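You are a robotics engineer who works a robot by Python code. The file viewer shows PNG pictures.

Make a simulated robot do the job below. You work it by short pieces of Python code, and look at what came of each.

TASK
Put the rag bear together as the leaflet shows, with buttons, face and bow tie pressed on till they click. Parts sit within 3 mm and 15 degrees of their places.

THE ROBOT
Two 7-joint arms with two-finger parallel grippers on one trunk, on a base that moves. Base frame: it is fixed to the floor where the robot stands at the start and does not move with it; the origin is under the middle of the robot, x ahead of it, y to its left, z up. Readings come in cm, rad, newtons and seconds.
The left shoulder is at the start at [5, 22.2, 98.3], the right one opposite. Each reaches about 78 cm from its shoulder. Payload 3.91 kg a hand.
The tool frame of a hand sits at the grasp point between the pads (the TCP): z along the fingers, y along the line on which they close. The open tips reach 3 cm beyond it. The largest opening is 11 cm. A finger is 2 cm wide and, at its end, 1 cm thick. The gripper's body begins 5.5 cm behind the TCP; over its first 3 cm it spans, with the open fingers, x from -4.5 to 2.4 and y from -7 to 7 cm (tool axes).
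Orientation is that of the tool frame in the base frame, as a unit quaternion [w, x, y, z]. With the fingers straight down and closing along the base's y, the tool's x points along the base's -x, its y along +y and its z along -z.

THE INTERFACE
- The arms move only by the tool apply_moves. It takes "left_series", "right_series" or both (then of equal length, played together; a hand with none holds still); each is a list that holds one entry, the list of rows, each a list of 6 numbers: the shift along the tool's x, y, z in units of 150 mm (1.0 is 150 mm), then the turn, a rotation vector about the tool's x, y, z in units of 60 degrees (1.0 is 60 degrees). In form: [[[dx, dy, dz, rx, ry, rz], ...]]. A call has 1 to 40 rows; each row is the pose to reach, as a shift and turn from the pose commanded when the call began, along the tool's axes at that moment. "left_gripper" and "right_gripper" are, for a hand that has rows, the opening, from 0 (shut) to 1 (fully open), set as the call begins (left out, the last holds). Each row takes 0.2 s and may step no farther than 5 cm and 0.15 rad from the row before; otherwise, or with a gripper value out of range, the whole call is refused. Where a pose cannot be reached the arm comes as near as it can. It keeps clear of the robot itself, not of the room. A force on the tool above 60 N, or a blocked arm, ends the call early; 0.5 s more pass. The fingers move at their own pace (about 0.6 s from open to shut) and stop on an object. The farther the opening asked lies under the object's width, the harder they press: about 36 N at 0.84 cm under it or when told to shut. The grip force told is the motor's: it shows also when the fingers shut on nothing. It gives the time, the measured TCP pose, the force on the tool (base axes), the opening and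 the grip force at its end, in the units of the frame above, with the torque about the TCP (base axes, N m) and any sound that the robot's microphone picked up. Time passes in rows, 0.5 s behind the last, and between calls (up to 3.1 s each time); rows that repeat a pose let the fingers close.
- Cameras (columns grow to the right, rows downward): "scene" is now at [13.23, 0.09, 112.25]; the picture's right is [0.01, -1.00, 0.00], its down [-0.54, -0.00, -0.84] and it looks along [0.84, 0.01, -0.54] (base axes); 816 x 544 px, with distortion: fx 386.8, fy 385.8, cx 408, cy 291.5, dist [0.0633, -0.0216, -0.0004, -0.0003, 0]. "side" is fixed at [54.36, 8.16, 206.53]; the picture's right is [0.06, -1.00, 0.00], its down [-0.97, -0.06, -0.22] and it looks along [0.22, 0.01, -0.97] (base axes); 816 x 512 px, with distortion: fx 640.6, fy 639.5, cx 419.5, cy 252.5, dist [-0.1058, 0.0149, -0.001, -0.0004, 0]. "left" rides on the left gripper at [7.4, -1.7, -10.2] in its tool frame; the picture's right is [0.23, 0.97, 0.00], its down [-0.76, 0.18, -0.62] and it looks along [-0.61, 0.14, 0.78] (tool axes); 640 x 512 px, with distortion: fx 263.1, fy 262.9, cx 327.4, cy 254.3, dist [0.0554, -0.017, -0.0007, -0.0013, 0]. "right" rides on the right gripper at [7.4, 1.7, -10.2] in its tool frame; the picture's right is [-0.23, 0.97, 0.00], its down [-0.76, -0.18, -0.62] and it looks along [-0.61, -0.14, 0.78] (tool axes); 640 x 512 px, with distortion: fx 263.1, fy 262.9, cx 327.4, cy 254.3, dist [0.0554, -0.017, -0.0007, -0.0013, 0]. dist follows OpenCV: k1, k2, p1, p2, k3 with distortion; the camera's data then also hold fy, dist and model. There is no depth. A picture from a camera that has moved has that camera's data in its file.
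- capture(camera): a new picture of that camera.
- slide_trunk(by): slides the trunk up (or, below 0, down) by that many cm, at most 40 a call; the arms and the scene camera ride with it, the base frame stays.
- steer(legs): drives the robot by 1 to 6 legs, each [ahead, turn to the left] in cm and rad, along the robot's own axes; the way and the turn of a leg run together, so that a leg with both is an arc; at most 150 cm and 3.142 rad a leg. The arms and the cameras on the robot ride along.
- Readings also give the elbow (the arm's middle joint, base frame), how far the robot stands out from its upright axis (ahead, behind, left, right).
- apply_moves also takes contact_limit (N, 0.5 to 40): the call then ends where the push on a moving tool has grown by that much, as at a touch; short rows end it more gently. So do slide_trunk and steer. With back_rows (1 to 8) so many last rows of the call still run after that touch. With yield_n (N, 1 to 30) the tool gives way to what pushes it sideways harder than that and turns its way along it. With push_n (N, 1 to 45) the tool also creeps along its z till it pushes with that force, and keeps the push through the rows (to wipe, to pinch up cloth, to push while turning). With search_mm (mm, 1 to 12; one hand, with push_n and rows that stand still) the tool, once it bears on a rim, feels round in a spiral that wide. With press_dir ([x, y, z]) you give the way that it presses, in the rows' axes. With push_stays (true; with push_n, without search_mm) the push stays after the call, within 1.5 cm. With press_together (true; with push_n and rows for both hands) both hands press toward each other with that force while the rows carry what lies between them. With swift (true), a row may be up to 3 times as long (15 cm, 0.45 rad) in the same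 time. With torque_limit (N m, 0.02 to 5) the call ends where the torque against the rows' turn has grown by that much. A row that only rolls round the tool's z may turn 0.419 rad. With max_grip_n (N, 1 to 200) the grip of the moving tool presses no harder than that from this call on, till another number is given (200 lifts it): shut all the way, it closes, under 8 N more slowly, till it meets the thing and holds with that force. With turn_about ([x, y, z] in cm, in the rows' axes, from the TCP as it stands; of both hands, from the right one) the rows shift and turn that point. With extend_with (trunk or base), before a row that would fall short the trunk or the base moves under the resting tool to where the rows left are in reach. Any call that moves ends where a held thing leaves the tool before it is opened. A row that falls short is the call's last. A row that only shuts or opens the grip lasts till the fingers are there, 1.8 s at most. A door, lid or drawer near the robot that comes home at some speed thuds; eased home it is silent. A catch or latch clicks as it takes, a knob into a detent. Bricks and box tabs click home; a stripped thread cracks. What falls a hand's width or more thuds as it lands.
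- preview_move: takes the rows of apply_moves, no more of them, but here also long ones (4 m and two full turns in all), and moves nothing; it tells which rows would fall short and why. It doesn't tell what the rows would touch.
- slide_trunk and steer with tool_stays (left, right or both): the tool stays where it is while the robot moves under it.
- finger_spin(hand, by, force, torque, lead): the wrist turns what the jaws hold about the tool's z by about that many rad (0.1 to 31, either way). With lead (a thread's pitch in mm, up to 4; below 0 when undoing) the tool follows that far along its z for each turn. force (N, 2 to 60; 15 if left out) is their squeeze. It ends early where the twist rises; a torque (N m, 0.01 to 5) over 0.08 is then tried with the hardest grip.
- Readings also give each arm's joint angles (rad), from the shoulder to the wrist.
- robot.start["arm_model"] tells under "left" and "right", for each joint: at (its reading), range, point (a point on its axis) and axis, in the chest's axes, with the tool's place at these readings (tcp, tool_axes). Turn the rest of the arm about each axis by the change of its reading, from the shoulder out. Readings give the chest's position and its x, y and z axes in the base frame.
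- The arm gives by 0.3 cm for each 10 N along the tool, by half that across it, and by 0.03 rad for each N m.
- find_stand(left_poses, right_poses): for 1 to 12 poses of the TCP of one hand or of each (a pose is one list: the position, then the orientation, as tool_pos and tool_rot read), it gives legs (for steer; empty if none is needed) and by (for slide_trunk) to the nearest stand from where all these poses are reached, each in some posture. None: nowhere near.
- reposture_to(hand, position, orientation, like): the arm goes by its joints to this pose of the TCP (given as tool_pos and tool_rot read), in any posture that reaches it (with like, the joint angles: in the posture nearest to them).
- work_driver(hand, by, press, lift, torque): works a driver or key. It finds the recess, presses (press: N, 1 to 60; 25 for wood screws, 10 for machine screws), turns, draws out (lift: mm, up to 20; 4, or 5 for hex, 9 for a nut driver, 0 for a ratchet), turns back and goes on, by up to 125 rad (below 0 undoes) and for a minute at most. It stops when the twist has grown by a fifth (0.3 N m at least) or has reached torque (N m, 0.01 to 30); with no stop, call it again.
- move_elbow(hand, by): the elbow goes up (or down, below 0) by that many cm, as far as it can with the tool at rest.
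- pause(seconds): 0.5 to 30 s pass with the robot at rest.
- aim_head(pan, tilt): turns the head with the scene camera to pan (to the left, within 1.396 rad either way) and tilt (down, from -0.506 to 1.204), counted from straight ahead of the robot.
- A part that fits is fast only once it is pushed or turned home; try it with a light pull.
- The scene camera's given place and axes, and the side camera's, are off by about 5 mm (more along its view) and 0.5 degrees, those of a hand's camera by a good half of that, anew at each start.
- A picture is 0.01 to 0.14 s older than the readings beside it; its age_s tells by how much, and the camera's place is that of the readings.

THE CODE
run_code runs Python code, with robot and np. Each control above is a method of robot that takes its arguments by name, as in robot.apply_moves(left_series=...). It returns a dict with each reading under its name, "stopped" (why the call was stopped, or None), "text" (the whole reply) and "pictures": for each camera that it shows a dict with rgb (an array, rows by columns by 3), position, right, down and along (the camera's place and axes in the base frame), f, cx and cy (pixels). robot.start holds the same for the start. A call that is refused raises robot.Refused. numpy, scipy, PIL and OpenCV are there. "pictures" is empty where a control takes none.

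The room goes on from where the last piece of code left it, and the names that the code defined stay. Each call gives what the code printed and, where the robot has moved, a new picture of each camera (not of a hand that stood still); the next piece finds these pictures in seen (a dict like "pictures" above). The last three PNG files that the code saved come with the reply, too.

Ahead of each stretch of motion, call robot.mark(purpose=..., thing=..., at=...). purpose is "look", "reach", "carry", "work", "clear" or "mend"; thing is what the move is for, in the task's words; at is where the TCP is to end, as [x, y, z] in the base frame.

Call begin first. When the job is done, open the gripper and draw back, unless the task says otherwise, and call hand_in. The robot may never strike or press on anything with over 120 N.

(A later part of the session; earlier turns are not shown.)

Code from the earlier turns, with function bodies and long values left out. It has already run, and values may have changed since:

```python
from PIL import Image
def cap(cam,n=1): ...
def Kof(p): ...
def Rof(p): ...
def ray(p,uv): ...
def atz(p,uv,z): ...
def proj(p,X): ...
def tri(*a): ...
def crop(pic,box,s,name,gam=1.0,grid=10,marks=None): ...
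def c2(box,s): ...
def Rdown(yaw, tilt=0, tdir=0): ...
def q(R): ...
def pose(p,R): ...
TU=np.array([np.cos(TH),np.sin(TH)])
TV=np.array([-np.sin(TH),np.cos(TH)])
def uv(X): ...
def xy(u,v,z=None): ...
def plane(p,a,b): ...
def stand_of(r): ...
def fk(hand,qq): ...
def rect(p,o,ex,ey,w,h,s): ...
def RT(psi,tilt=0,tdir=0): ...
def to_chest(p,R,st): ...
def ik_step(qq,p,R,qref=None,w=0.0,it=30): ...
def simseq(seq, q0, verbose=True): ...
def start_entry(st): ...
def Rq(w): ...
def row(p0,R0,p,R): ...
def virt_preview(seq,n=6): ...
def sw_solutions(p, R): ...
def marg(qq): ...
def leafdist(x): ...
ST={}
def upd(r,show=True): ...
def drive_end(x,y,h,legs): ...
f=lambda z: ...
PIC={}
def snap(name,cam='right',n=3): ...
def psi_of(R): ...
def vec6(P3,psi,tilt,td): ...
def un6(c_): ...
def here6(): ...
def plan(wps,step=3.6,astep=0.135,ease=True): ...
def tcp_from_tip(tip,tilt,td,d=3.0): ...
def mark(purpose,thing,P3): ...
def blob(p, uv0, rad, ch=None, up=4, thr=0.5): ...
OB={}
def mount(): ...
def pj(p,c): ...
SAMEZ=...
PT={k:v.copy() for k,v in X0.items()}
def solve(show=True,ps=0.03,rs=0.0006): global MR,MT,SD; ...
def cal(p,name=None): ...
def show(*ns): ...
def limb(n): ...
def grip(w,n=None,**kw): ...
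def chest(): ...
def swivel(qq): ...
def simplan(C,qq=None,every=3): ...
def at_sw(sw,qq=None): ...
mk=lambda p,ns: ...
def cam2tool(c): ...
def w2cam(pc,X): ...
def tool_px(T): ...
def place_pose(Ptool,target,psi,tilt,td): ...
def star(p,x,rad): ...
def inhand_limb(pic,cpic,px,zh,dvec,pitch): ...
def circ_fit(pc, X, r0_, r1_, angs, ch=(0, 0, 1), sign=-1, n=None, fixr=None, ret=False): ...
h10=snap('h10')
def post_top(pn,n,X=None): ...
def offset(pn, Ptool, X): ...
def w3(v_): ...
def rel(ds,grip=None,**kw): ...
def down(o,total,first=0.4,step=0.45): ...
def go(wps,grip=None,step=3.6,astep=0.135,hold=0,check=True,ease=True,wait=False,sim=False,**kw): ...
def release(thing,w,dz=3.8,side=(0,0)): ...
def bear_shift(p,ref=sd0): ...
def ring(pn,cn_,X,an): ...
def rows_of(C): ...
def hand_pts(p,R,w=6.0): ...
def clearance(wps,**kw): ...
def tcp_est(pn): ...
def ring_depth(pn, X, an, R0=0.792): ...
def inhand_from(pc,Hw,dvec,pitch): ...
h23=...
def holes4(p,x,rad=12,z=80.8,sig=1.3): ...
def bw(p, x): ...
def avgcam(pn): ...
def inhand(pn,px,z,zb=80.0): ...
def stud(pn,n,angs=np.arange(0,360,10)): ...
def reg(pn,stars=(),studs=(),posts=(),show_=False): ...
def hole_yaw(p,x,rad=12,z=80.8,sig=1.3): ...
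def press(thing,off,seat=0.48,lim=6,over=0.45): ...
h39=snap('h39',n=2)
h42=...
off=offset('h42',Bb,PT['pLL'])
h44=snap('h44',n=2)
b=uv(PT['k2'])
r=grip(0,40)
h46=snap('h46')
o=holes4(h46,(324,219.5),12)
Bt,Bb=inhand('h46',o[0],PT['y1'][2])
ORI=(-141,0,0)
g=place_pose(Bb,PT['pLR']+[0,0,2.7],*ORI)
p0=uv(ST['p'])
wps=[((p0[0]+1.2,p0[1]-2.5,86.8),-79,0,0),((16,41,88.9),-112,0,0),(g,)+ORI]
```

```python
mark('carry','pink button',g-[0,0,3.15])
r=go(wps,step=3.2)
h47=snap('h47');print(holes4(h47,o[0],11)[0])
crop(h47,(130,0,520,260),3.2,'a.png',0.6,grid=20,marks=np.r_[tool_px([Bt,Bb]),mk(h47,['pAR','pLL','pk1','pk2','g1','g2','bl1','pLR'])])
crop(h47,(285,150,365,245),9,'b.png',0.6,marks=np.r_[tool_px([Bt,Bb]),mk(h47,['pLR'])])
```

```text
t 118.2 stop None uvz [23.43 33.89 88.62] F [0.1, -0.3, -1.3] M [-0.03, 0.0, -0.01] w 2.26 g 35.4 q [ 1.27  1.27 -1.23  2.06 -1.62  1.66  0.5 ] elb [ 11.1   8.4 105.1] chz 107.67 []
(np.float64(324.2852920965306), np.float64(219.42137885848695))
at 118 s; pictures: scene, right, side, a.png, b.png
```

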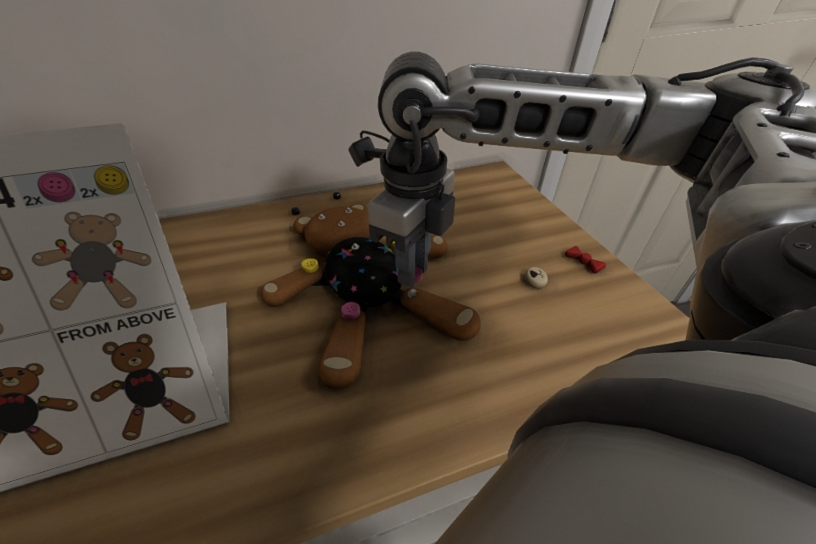

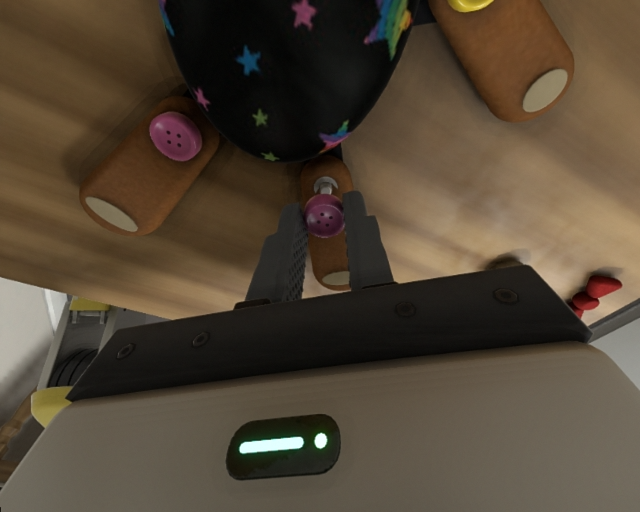

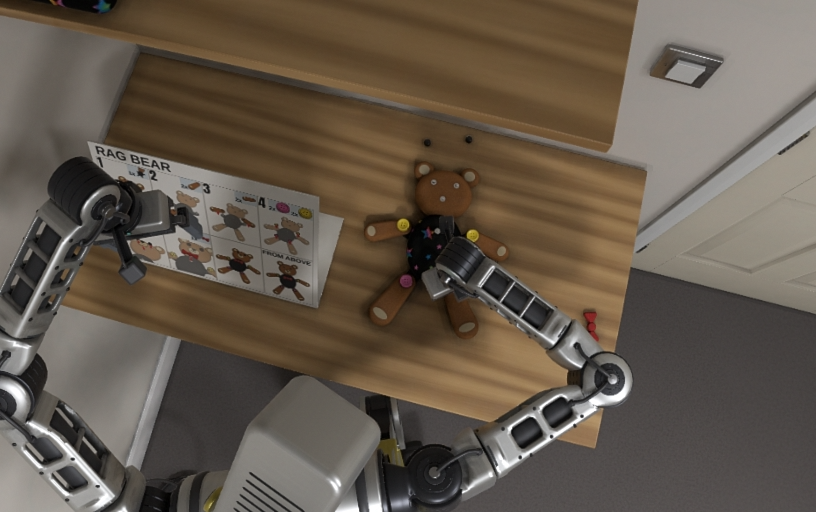

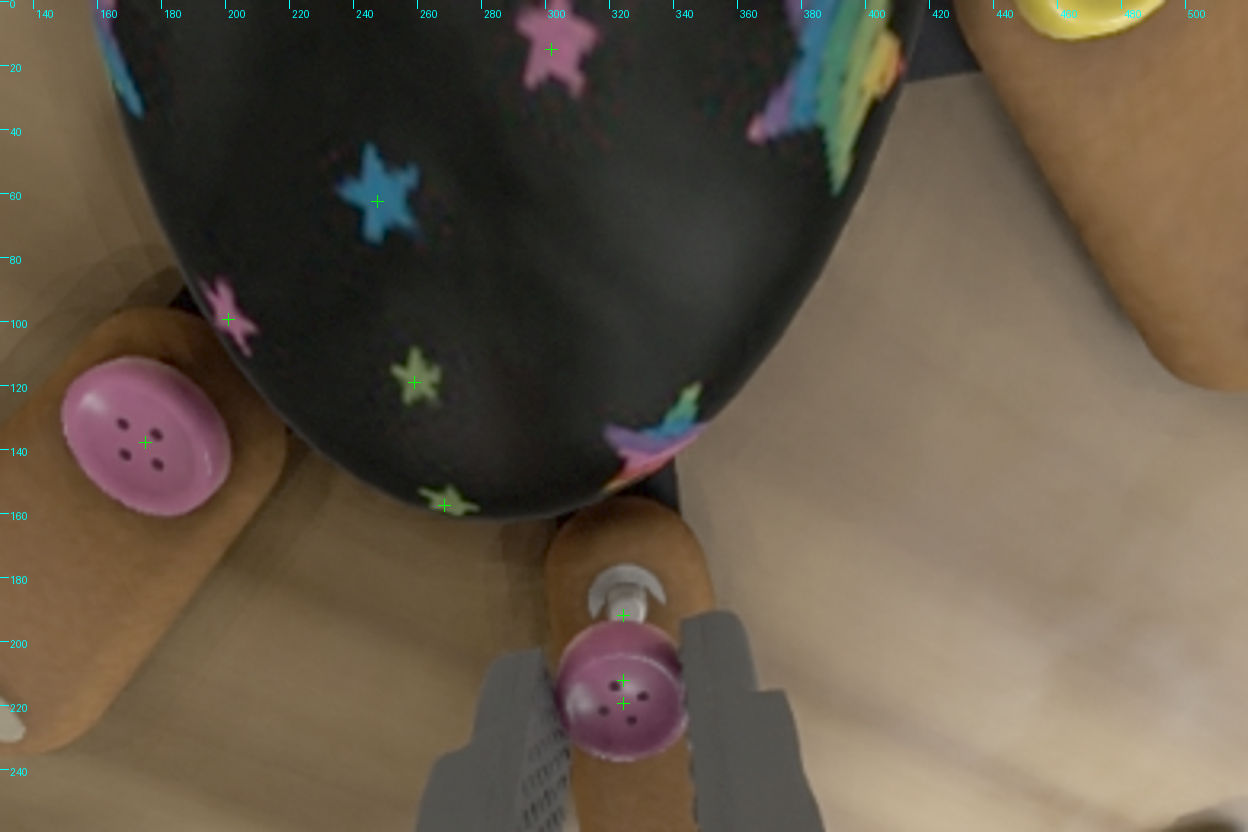

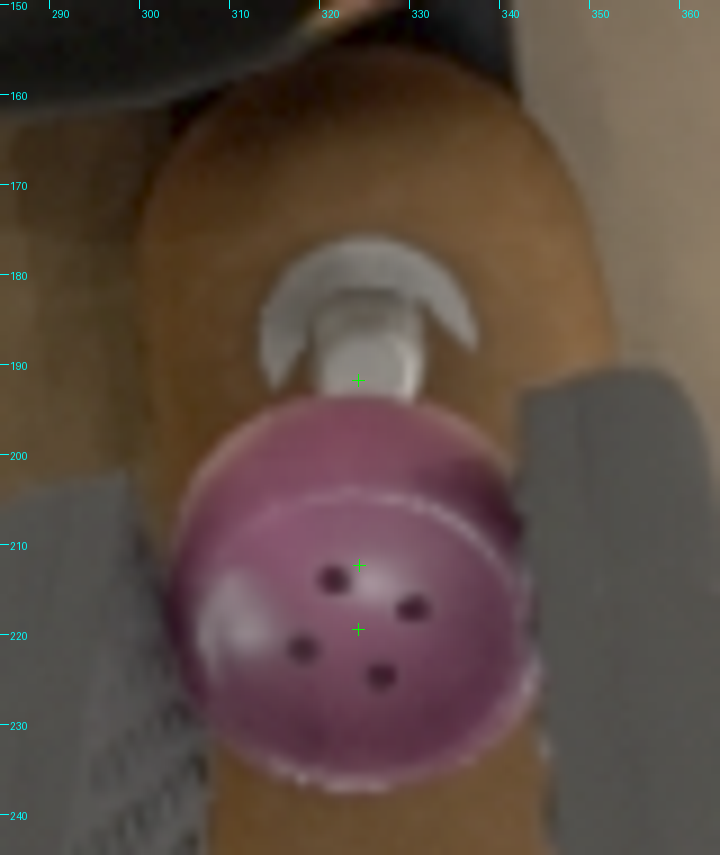

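```python
OB[('h47','pLR')]=((325.4,190.7),.4)
OB[('h47','bl1')]=(star(h47,(248,60),18),.5);OB[('h47','g2')]=(star(h47,(259.5,117),12),.5);OB[('h47','pk1')]=(star(h47,(200.5,99),14),.6)
reg('h47')
Bt,Bb=inhand('h46',o[0],PT['y1'][2])
off=offset('h47',Bb,PT['pLR']);print(off)
if np.linalg.norm(off[:2])<0.3:
  r=press('pink button',off)
  h48=snap('h48');print(holes4(h48,(324.1,219.1),11)[0])
# the muzzle as seen so far
ims=[]
for pn in ('sd0','h10','h23','sc3'):
    pc=cal(PIC[pn],pn);ims.append(rect(pc,xy(21.9+2.5,15.2+2.5,81.4),-np.r_[TV,0],-np.r_[TU,0],5,5,70))
Image.fromarray((255*(np.hstack(ims)/255.)**.6).astype(np.uint8)).save('a.png')
crop(h10,(490,195,585,275),10,'b.png',0.6);crop(h23,(135,260,220,325),10,'c.png',0.6)
```

```text
{'pLR': [-0.1, 0.1], 'bl1': [-0.0, 0.0], 'g2': [-0.1, -0.1], 'pk1': [0.2, -0.1]} [-0.05  0.03  0.04]
[ 0.045 -0.013 -2.724]
t 121.3 stop stopped in row 13 (right hand): the force on the tool changed by as much as was asked; the commanded pose now lies on the row's line, as far along as the tool got uvz [23.55 34.1  85.46] F [-1.1, -0.5, 1.1] M [-0.09, -0.02, -0.03] w 2.26 g 36.5 q [ 1.21  1.27 -1.29  2.05 -1.69  1.57  0.5 ] elb [ 11.1   8.1 105.1] chz 108.01 ['heard: snap']
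went 3.16 of 3.2
(np.float64(324.2922150971238), np.float64(219.40423231293414))
at 121 s; pictures: scene, right, side, a.png, b.png, c.png
```

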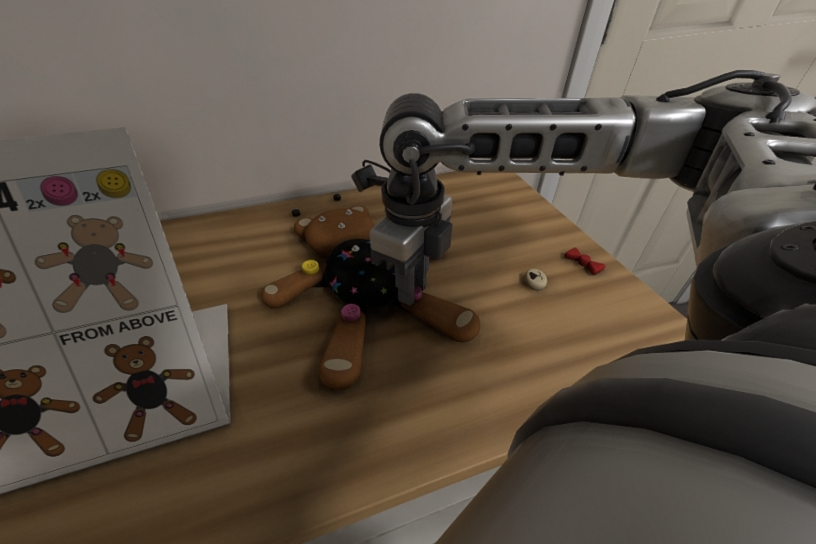

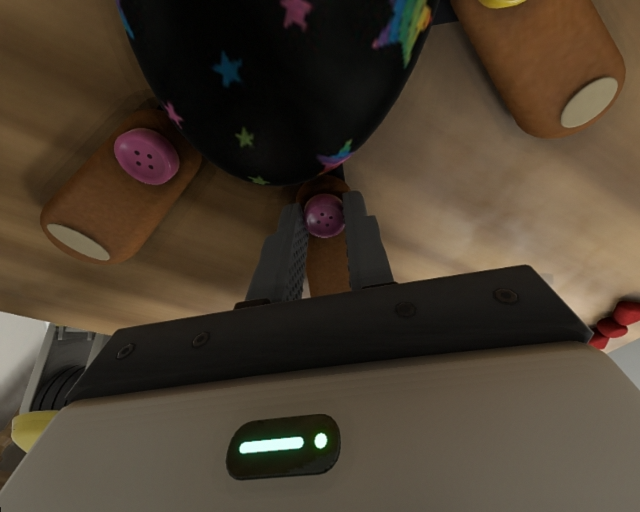

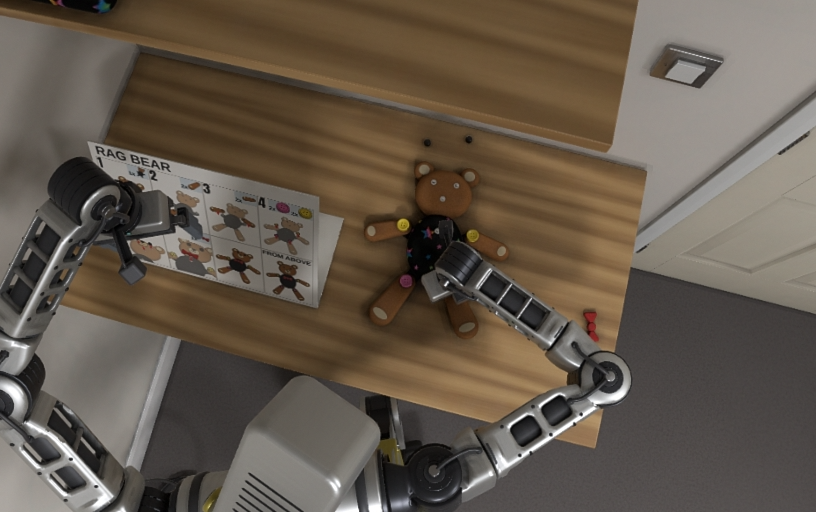

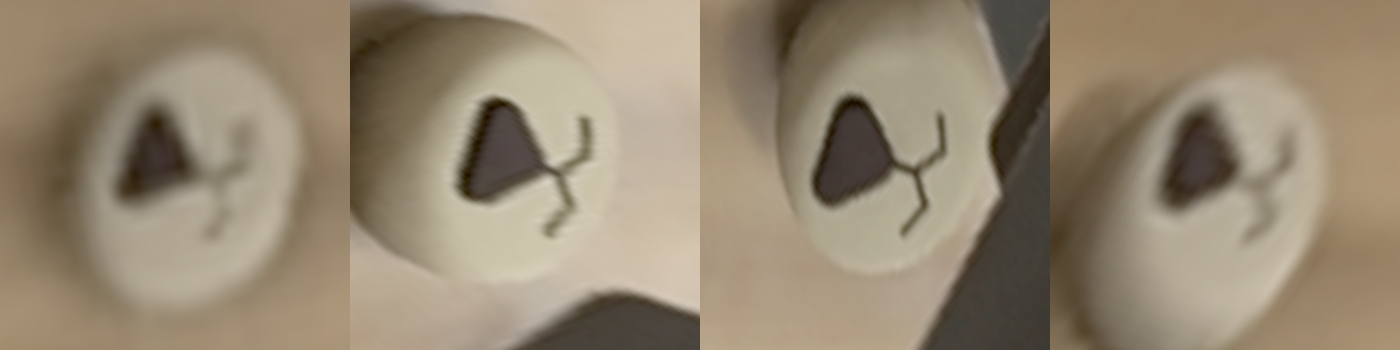

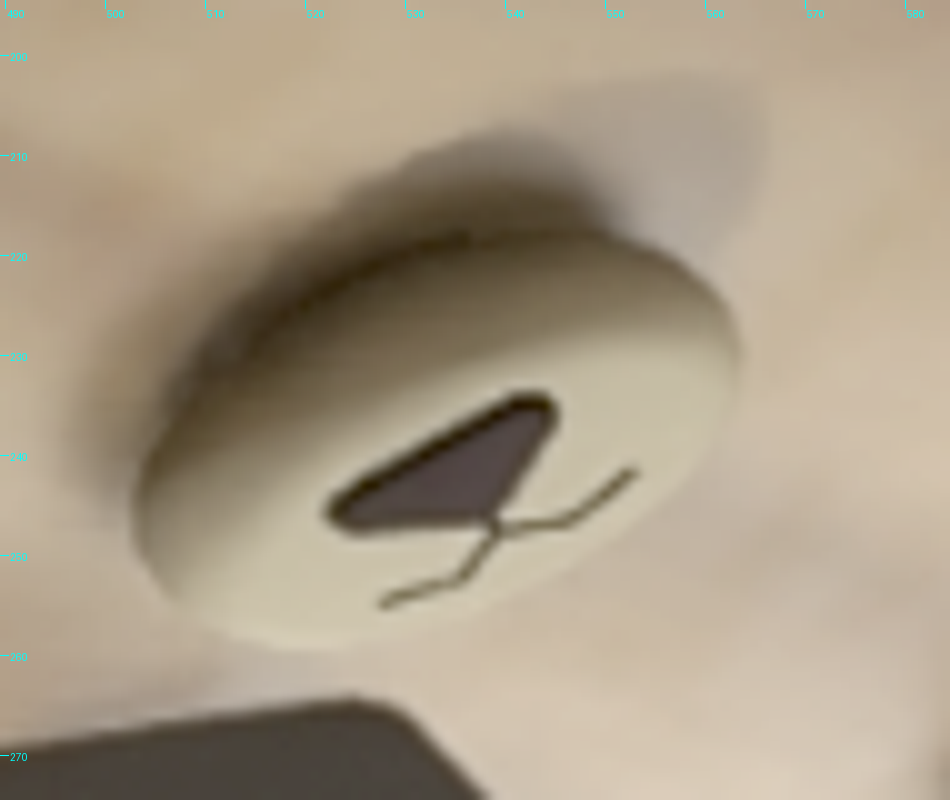

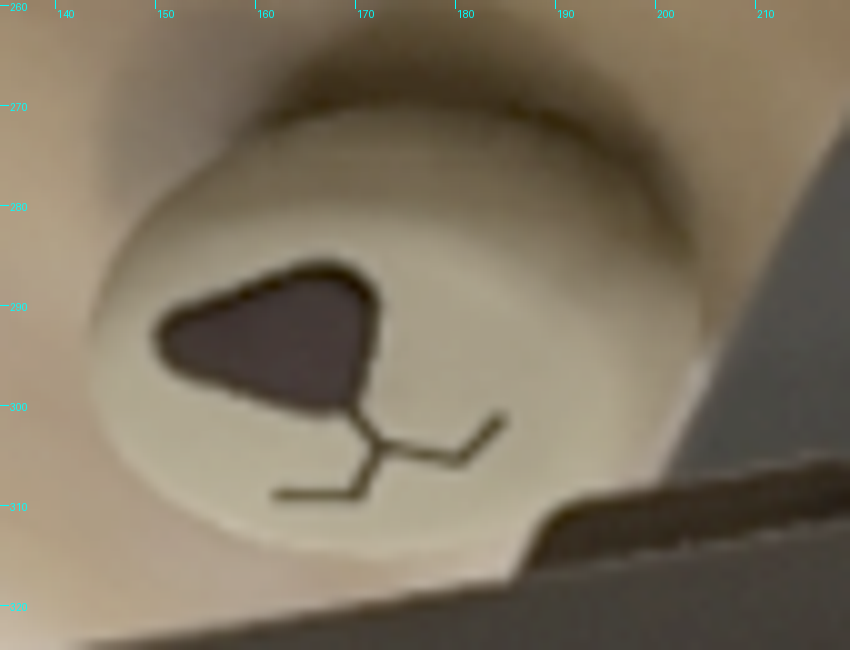

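```python
N1=c2((490,195),10);N2=c2((135,260),10)
for n,x1,x2 in (('mJ',N1(497,531),N2(381,445)),('mA',N1(381,604),N2(277,495)),('mB',N1(634,472),N2(502,418))):
    OB[('h10',n)]=(x1,.5);OB[('h23',n)]=(x2,.5)
SAMEZ.append(['mA','mB'])
solve(ps=0.1,rs=0.002,show=False);show('mJ','mA','mB')
dm=uv(PT['mB'])-uv(PT['mA']);mang=np.degrees(np.arctan2(dm[1],dm[0]))+90;print(mang)
release('pink button',3.7,dz=3.0)
h49=snap('h49',n=2)
g=np.array([22.0,14.87,83.3]);psi=mang-180
wps=[((22.6,23,88.2),-122,0,0),((g[0],g[1]+0.7,86.0),psi-1,0,0),(g,psi,0,0)]
mark('reach','muzzle',g)
r=go(wps,step=3.2,grip=5.4)
if r:
  h50=snap('h50')
  crop(h49,(250,130,400,250),5,'a.png',0.6,marks=proj(avgcam('h49'),[PT['pLR']+[0,0,0.32]]))
  crop(h50,(260,160,390,270),9,'b.png',0.7,marks=proj(avgcam('h50'),[PT[n] for n in ('mJ','mA','mB')]))
```

```text
mJ [21.89 14.63 81.32] [0.09 0.07 0.14]
mA [21.02 14.81 81.35] [0.09 0.07 0.14]
mB [22.7  14.26 81.35] [0.09 0.07 0.14]
71.83790171574694
t 122.7 stop None uvz [23.58 34.01 88.38] F [-0.2, -0.4, -0.1] M [0.01, -0.02, 0.03] w 3.68 g 0.1 q [ 1.26  1.27 -1.24  2.06 -1.63  1.64  0.51] elb [ 10.8   8.5 105.4] chz 108.01 []
t 124.6 stop None uvz [22.12 15.11 83.16] F [0.0, -0.3, -0.6] M [0.0, 0.02, 0.0] w 5.37 g 0.1 q [ 1.08  1.8  -1.37  1.98 -1.58  1.27 -0.65] elb [ -1.7   1.2 110.6] chz 108.02 []
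at 125 s; pictures: scene, right, side, a.png, b.png
```

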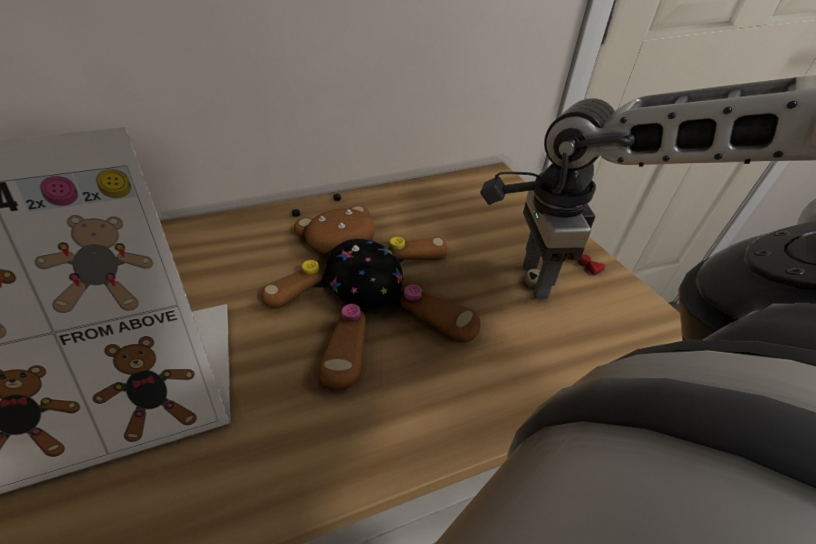

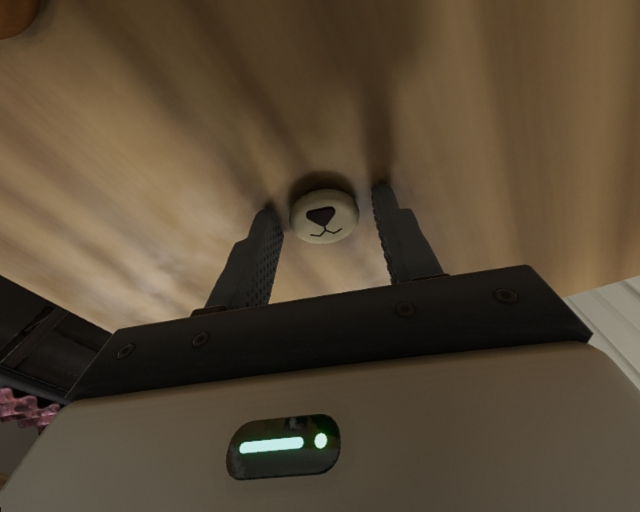

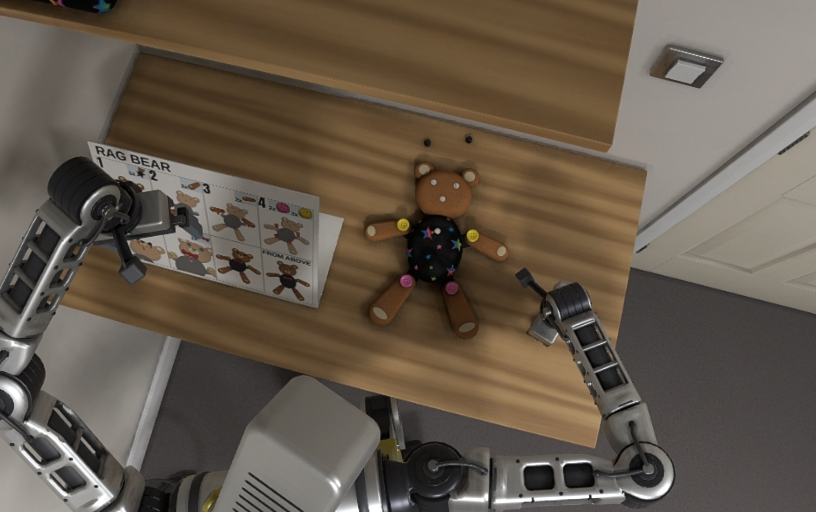

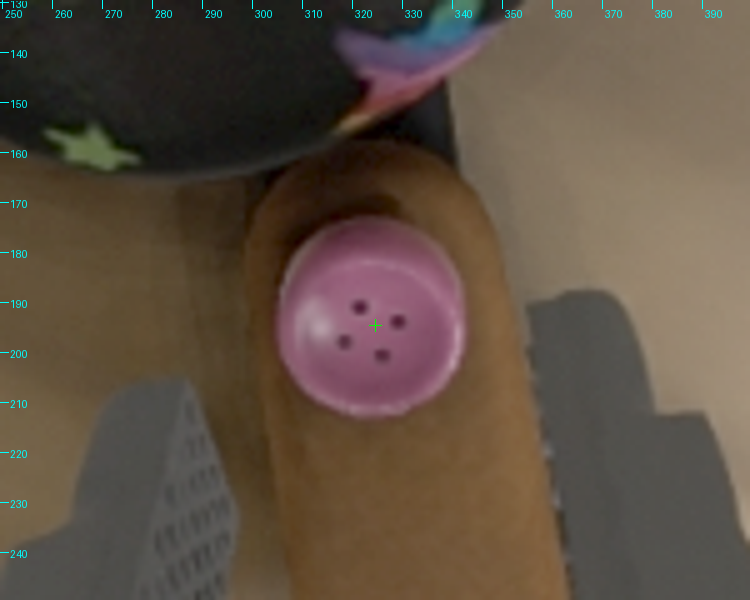

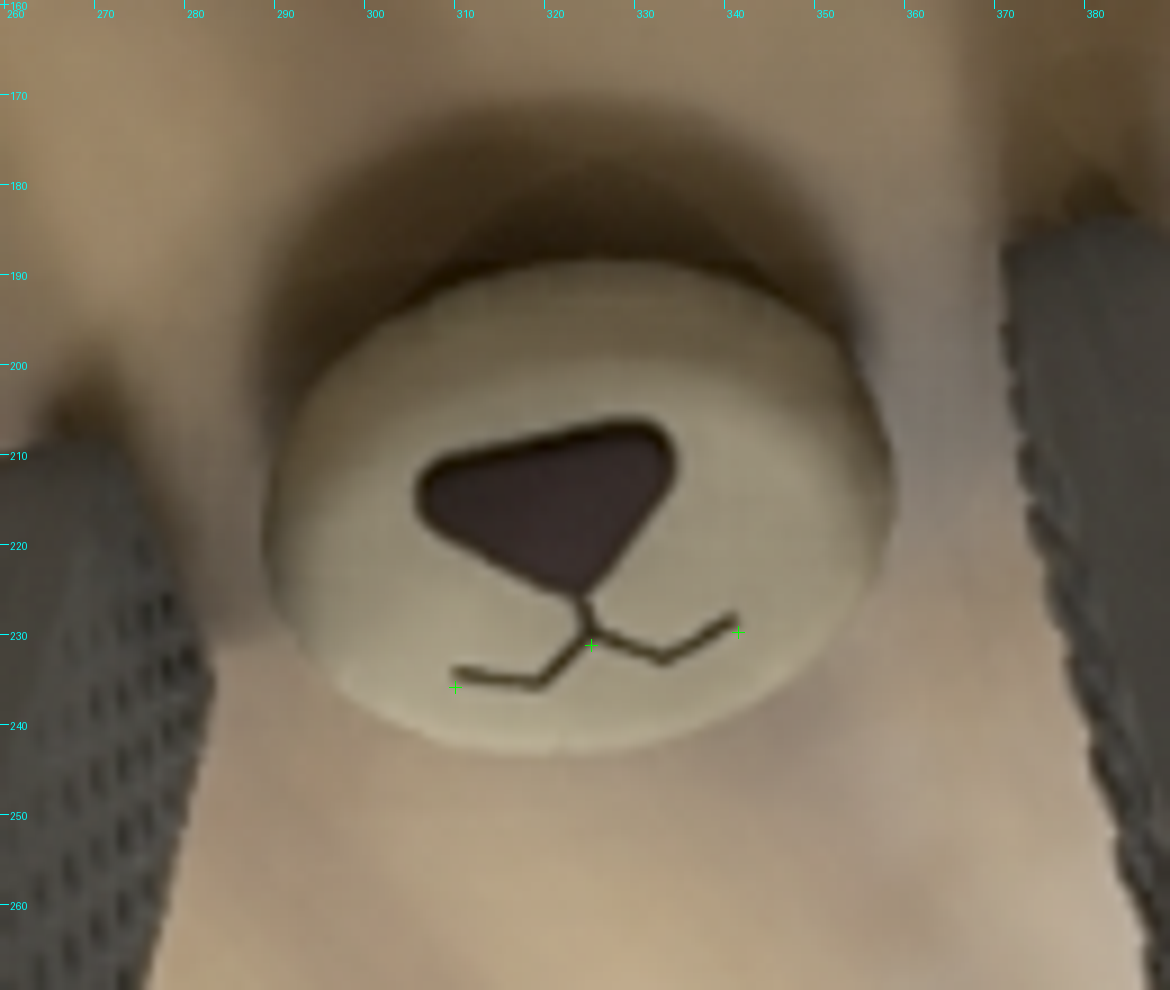

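```python
import inspect
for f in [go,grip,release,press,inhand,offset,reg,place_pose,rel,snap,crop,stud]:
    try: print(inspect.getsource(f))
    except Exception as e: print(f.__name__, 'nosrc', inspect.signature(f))
print(ST['p'], uv(ST['p']), psi_of(ST['R']))
crop('h50',(260,160,390,290),6,'a.png',1.0)
```

```text
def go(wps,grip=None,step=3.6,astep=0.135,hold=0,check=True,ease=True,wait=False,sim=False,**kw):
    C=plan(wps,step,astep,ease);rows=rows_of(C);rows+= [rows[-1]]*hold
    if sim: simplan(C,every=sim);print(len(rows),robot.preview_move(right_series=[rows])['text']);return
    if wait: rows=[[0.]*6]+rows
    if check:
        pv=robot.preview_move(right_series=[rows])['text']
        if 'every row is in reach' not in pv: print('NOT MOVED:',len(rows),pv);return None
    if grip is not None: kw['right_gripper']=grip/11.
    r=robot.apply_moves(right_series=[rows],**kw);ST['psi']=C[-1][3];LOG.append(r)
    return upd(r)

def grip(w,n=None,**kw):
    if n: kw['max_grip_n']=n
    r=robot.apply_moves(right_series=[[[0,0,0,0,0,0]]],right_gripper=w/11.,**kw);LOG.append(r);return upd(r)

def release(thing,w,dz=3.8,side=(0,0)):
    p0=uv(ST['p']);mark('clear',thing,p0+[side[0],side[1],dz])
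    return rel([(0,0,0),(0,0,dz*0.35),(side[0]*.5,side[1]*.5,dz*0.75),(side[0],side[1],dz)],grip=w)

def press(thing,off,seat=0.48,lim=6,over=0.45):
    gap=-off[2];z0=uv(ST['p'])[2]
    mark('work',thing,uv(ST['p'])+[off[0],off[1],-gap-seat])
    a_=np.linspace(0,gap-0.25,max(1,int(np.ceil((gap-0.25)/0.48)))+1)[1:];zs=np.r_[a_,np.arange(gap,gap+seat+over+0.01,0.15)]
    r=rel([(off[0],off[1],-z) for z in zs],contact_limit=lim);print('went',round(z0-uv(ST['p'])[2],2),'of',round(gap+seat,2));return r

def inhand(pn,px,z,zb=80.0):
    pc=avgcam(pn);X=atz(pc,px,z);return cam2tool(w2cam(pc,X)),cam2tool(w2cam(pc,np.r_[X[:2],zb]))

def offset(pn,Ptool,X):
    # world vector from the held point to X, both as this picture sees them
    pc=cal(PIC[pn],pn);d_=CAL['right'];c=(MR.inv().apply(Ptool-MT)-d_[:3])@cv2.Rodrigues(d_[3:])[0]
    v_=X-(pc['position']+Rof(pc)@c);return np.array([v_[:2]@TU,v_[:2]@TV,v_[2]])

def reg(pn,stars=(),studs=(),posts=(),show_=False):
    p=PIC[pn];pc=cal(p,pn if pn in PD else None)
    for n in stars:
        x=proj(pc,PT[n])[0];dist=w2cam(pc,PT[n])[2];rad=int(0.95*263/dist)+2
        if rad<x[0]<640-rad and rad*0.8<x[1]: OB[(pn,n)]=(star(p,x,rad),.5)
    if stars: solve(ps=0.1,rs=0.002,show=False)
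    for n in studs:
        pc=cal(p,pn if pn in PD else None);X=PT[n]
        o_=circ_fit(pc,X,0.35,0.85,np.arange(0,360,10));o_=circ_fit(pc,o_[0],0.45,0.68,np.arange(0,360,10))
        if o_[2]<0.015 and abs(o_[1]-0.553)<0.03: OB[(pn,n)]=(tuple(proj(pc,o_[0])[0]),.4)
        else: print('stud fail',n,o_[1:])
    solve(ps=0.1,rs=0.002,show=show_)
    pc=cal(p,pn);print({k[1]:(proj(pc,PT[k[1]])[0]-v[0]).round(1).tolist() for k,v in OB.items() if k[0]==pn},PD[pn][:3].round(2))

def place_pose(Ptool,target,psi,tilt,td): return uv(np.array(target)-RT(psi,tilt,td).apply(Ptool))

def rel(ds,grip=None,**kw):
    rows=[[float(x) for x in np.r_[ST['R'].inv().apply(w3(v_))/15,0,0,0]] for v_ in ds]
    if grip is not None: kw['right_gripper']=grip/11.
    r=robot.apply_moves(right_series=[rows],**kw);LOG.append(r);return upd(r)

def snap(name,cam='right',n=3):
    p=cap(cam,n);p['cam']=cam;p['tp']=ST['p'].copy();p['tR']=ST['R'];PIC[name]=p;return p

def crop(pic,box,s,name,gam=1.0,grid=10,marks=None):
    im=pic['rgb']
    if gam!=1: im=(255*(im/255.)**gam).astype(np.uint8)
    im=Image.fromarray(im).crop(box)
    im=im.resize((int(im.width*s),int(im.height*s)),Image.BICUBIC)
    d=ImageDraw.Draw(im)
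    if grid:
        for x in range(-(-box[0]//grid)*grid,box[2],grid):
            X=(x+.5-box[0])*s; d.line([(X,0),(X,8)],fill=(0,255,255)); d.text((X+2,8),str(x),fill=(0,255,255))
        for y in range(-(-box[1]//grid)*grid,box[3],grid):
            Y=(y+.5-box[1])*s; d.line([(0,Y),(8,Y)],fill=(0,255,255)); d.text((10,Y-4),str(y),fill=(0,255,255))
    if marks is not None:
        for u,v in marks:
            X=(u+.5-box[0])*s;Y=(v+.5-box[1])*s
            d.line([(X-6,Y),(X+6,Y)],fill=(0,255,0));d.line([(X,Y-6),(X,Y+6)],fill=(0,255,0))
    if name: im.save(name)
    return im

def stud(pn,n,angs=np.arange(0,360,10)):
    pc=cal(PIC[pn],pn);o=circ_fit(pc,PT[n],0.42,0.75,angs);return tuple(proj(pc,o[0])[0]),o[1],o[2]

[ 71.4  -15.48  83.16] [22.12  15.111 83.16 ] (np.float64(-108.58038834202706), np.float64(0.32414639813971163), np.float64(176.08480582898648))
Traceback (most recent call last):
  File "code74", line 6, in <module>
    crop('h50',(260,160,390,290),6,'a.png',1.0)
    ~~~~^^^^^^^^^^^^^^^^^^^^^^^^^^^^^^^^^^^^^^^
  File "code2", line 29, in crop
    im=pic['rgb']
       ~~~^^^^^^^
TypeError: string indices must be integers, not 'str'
at 125 s; pictures: none, as the robot has not moved
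```

```python
crop(PIC['h50'],(260,160,390,290),6,'a.png',1.0)
Image.fromarray(PIC['h50']['rgb']).save('b.png')
s=snap('sd5','side',3); crop(s,(150,60,620,460),2,'c.png',1.0,grid=50)
```

```text
at 125 s; pictures: a.png, b.png, c.png
```

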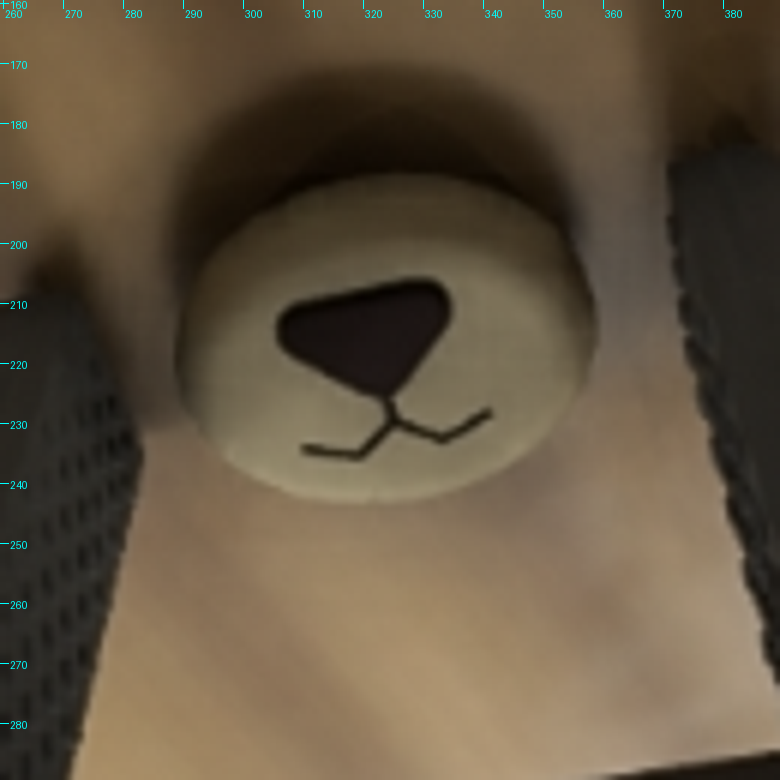

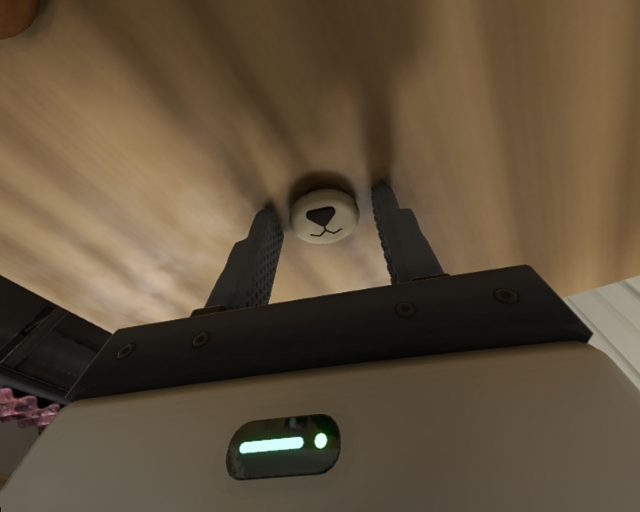

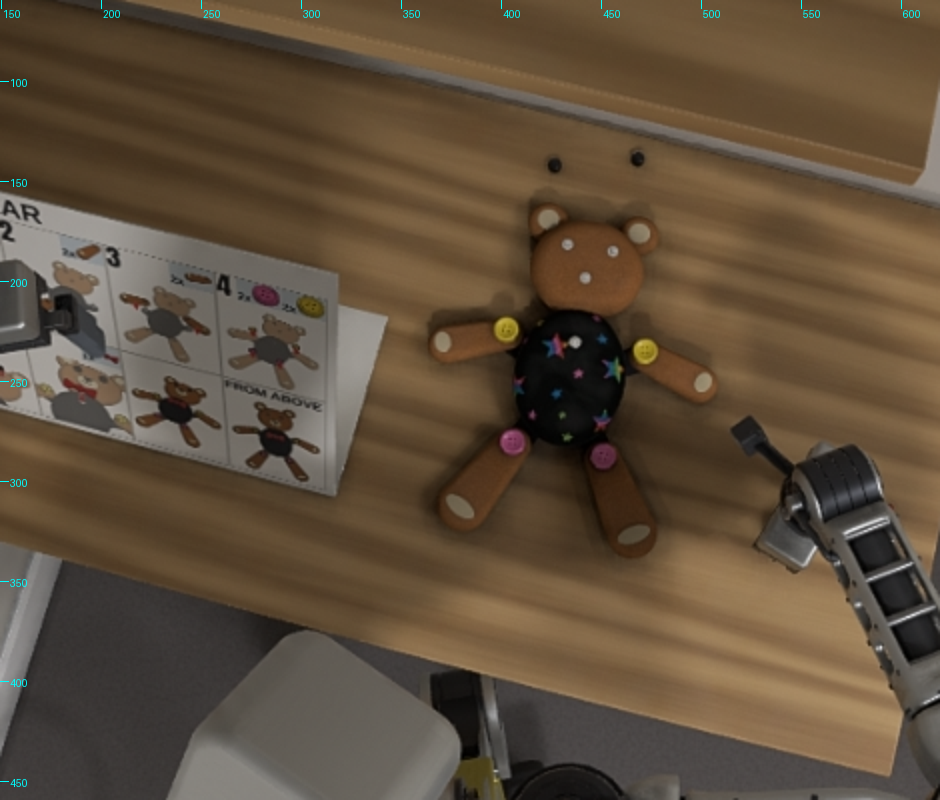

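```python
mark('reach','muzzle',uv(ST['p']))
r=grip(0,28)
p=snap('h51'); crop(p,(260,160,390,290),6,'a.png',1.0)
```

```text
t 125.8 stop None uvz [22.11 15.11 83.16] F [0.2, 0.3, -0.5] M [0.01, -0.02, -0.03] w 3.86 g 25.3 q [ 1.08  1.8  -1.37  1.98 -1.58  1.27 -0.65] elb [ -1.7   1.2 110.6] chz 108.01 []
at 126 s; pictures: scene, right, side, a.png
```

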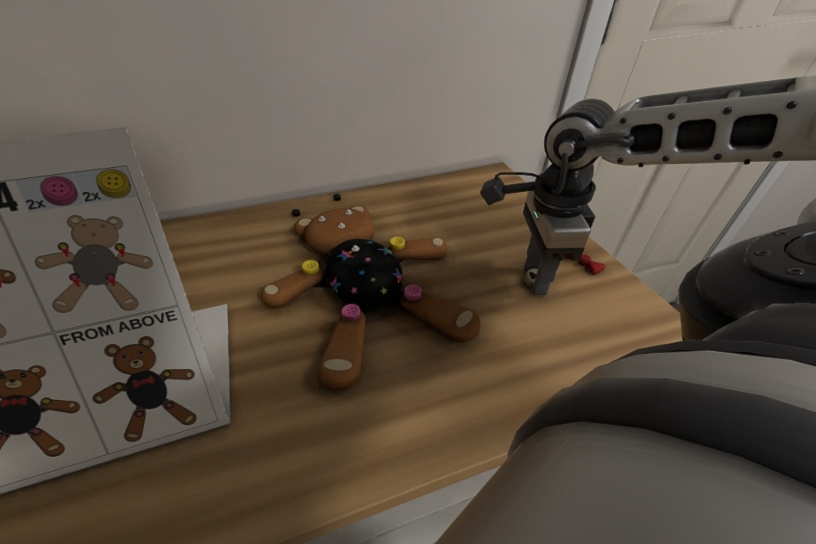

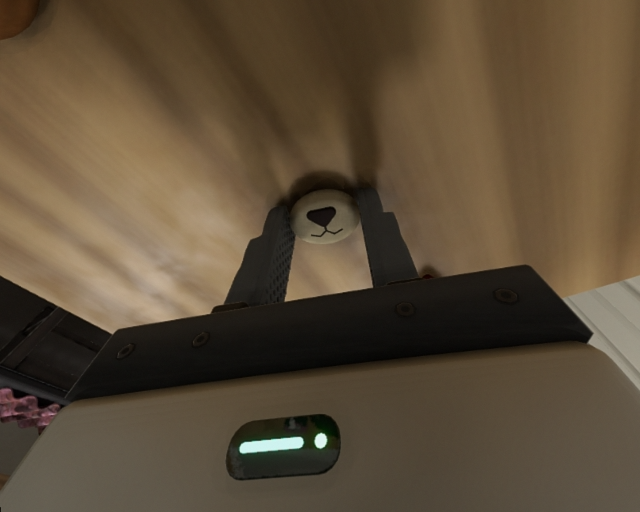

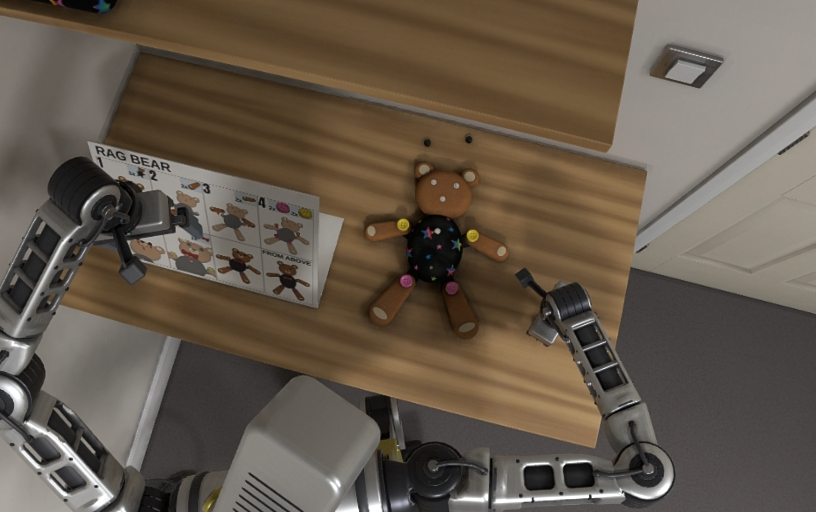

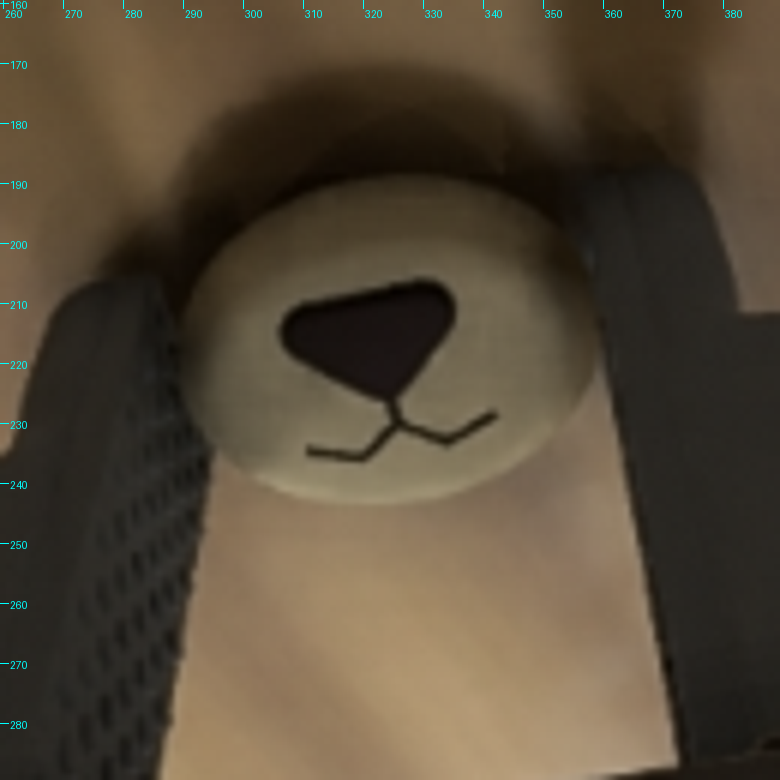

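```python
pc=avgcam('h51')
for px,zs in [((322,189.0),[80.0,80.1]),((322,200),[80.7,80.9,81.1]),((327,243),[80.7,80.9,81.1]),((324.2,216),[80.4,80.55,80.7]),((326,230),[81.2,81.35]),((310.8,234.5),[81.3]),((342,228.5),[81.3])]:
    for z in zs:
        X=atz(pc,px,z);print(px,z,cam2tool(w2cam(pc,X)).round(2),uv(X).round(2))
# bear mid line
print({k:uv(PT[k]).round(2) for k in ['sNose','sEL','sER','sBow']})
```

```text
(322, 189.0) 80.0 [1.39 0.22 3.19] [22.69 16.3  80.  ]
(322, 189.0) 80.1 [1.43 0.23 3.09] [22.72 16.34 80.1 ]
(322, 200) 80.7 [1.1  0.16 2.49] [22.55 16.05 80.7 ]
(322, 200) 80.9 [1.2  0.19 2.29] [22.61 16.13 80.9 ]
(322, 200) 81.1 [1.3  0.22 2.09] [22.67 16.21 81.1 ]
(327, 243) 80.7 [-1.69 -0.21  2.5 ] [21.31 13.52 80.7 ]
(327, 243) 80.9 [-1.55 -0.18  2.3 ] [21.39 13.64 80.9 ]
(327, 243) 81.1 [-1.41 -0.15  2.1 ] [21.46 13.76 81.1 ]
(324.2, 216) 80.4 [-0.03  0.01  2.8 ] [22.04 15.02 80.4 ]
(324.2, 216) 80.55 [0.05 0.03 2.65] [22.09 15.09 80.55]
(324.2, 216) 80.7 [0.13 0.05 2.5 ] [22.14 15.17 80.7 ]
(326, 230) 81.2 [-0.46  0.02  2.  ] [21.92 14.61 81.2 ]
(326, 230) 81.35 [-0.37  0.04  1.85] [21.97 14.69 81.35]
(310.8, 234.5) 81.3 [-0.5  -0.86  1.9 ] [21.08 14.85 81.3 ]
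(342, 228.5) 81.3 [-0.5   0.9   1.89] [22.75 14.3  81.3 ]
{'sNose': array([40.48, 40.11, 84.02]), 'sEL': array([43.46, 42.69, 84.02]), 'sER': array([43.88, 38.11, 84.02]), 'sBow': array([33.69, 39.5 , 84.26])}
at 126 s; pictures: none, as the robot has not moved
```

```python
Pm=np.array([-0.04,0.0,3.19])
print(ST['psi'])
tgt=PT['sNose']+[0,0,0.4+1.3]
pp=place_pose(Pm,tgt,-174.8,0,0);print(pp)
wps=[((22.6,15.9,86.5),-110,0,0),((28,24,90.5),-135,0,0),((37.5,36,91),-168,0,0),(tuple(pp),-174.8,0,0)]
clearance(wps,step=3.2)
go(wps,step=3.2,sim=3)
```

```text
-108.16209828425306
[40.519 40.111 88.908]
0 [  22.   15.   85. -109.   -0.    0.] wrist 43.6 fore 43.6 hand 33.5 maxu 29.2 tipz 81.9 bodyz 90.4 elb [ -2.   1. 111.] j [ 1.81  1.99  1.33 -0.63] 0.0
1 [  23.   17.   87. -112.    0.    0.] wrist 42.5 fore 42.5 hand 32.4 maxu 30.3 tipz 84.4 bodyz 92.9 elb [ -1.   1. 110.] j [ 1.78  1.99  1.43 -0.55] 0.0
2 [  24.   19.   89. -118.    0.    0.] wrist 40.3 fore 40.3 hand 30.8 maxu 32.6 tipz 85.9 bodyz 94.4 elb [  1.   2. 109.] j [ 1.7   1.97  1.51 -0.38] 0.0
3 [  26.   21.   90. -126.    0.    0.] wrist 38.0 fore 38.0 hand 29.5 maxu 34.9 tipz 86.8 bodyz 95.3 elb [  3.   3. 108.] j [ 1.6   1.93  1.58 -0.21] 0.0
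4 [  27.   23.   90. -133.    0.    0.] wrist 35.8 fore 35.8 hand 28.4 maxu 37.2 tipz 87.4 bodyz 95.9 elb [  6.   4. 107.] j [ 1.5   1.89  1.64 -0.04] 0.0
5 [  29.   26.   91. -140.    0.    0.] wrist 33.4 fore 33.4 hand 27.3 maxu 39.5 tipz 87.6 bodyz 96.1 elb [  8.   6. 106.] j [1.4  1.83 1.68 0.12] 0.0
6 [  31.   28.   91. -147.    0.    0.] wrist 31.2 fore 31.2 hand 25.1 maxu 41.7 tipz 87.8 bodyz 96.3 elb [ 11.   8. 106.] j [1.29 1.75 1.72 0.26] 0.0
7 [  33.   30.   91. -153.    0.    0.] wrist 29.2 fore 29.2 hand 23.2 maxu 43.8 tipz 87.9 bodyz 96.4 elb [ 13.  10. 105.] j [1.19 1.66 1.75 0.39] 0.0
8 [  35.   32.   91. -160.    0.    0.] wrist 27.3 fore 27.3 hand 21.7 maxu 45.8 tipz 88.0 bodyz 96.5 elb [ 15.  13. 105.] j [1.08 1.56 1.77 0.5 ] 0.0
9 [  37.   35.   91. -165.    0.    0.] wrist 25.6 fore 25.6 hand 20.1 maxu 47.6 tipz 88.0 bodyz 96.5 elb [ 16.  15. 104.] j [0.98 1.45 1.78 0.58] 0.0
10 [  38.   37.   91. -170.    0.    0.] wrist 24.1 fore 24.1 hand 18.4 maxu 49.2 tipz 87.8 bodyz 96.3 elb [ 18.  18. 104.] j [0.88 1.33 1.78 0.64] 0.0
11 [  40.   39.   89. -174.    0.    0.] wrist 22.8 fore 22.8 hand 17.6 maxu 50.7 tipz 86.5 bodyz 95.0 elb [ 18.  20. 104.] j [0.79 1.21 1.75 0.68] 0.0
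12 [  41.   40.   89. -175.    0.    0.] wrist 22.3 fore 22.3 hand 17.5 maxu 51.2 tipz 85.9 bodyz 94.4 elb [ 19.  22. 104.] j [0.75 1.16 1.73 0.68] 0.0
0 [  22.   15.   85. -109.   -0.    0.] [ 1.1   1.81 -1.33  1.99 -1.56  1.33 -0.63] sw 78 elb [ -2.   1. 111.] 0.0
3 [  26.   21.   90. -126.    0.    0.] [ 1.18  1.6  -1.16  1.93 -1.55  1.58 -0.21] sw 90 elb [  3.   3. 108.] 0.0
6 [  31.   28.   91. -147.    0.    0.] [ 1.24  1.29 -1.12  1.75 -1.63  1.72  0.26] sw 99 elb [ 11.   8. 106.] 0.0
9 [  37.   35.   91. -165.    0.    0.] [ 1.32  0.98 -1.14  1.45 -1.74  1.78  0.58] sw 105 elb [ 16.  15. 104.] 0.0
12 [  41.   40.   89. -175.    0.    0.] [ 1.35  0.75 -1.17  1.16 -1.82  1.73  0.68] sw 107 elb [ 19.  22. 104.] 0.0
13 every row is in reach
at 126 s; pictures: scene, side
```

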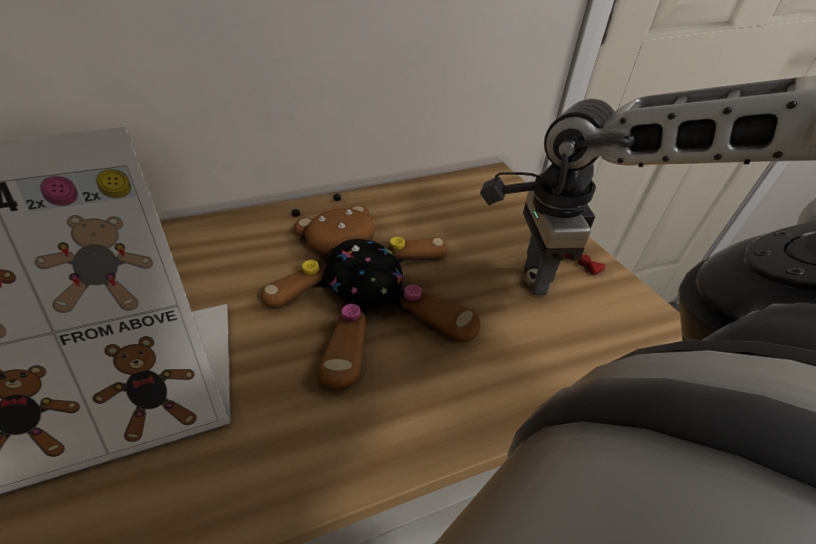

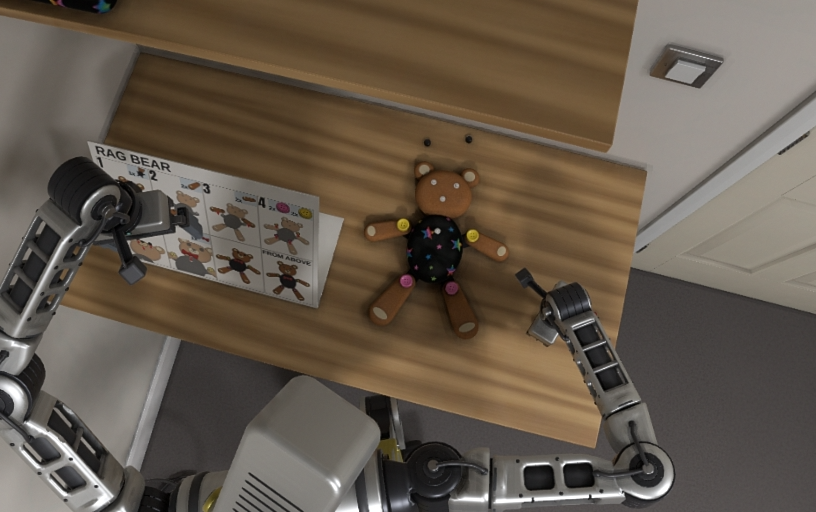

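```python
mark('carry','muzzle',pp)
r=go(wps,step=3.2)
p=snap('h52'); crop(p,(220,60,440,290),4,'a.png',1.0,marks=mk(p,['sEL','sER','sNose']) if False else None)
```

```text
t 128.9 stop None uvz [40.19 40.21 89.08] F [0.4, 0.1, -1.3] M [-0.01, 0.05, 0.02] w 3.86 g 25.3 q [ 1.4   0.77 -1.25  1.19 -1.77  1.7   0.7 ] elb [ 18.9  21.5 104.6] chz 107.8 []
at 129 s; pictures: scene, right, side, a.png
```

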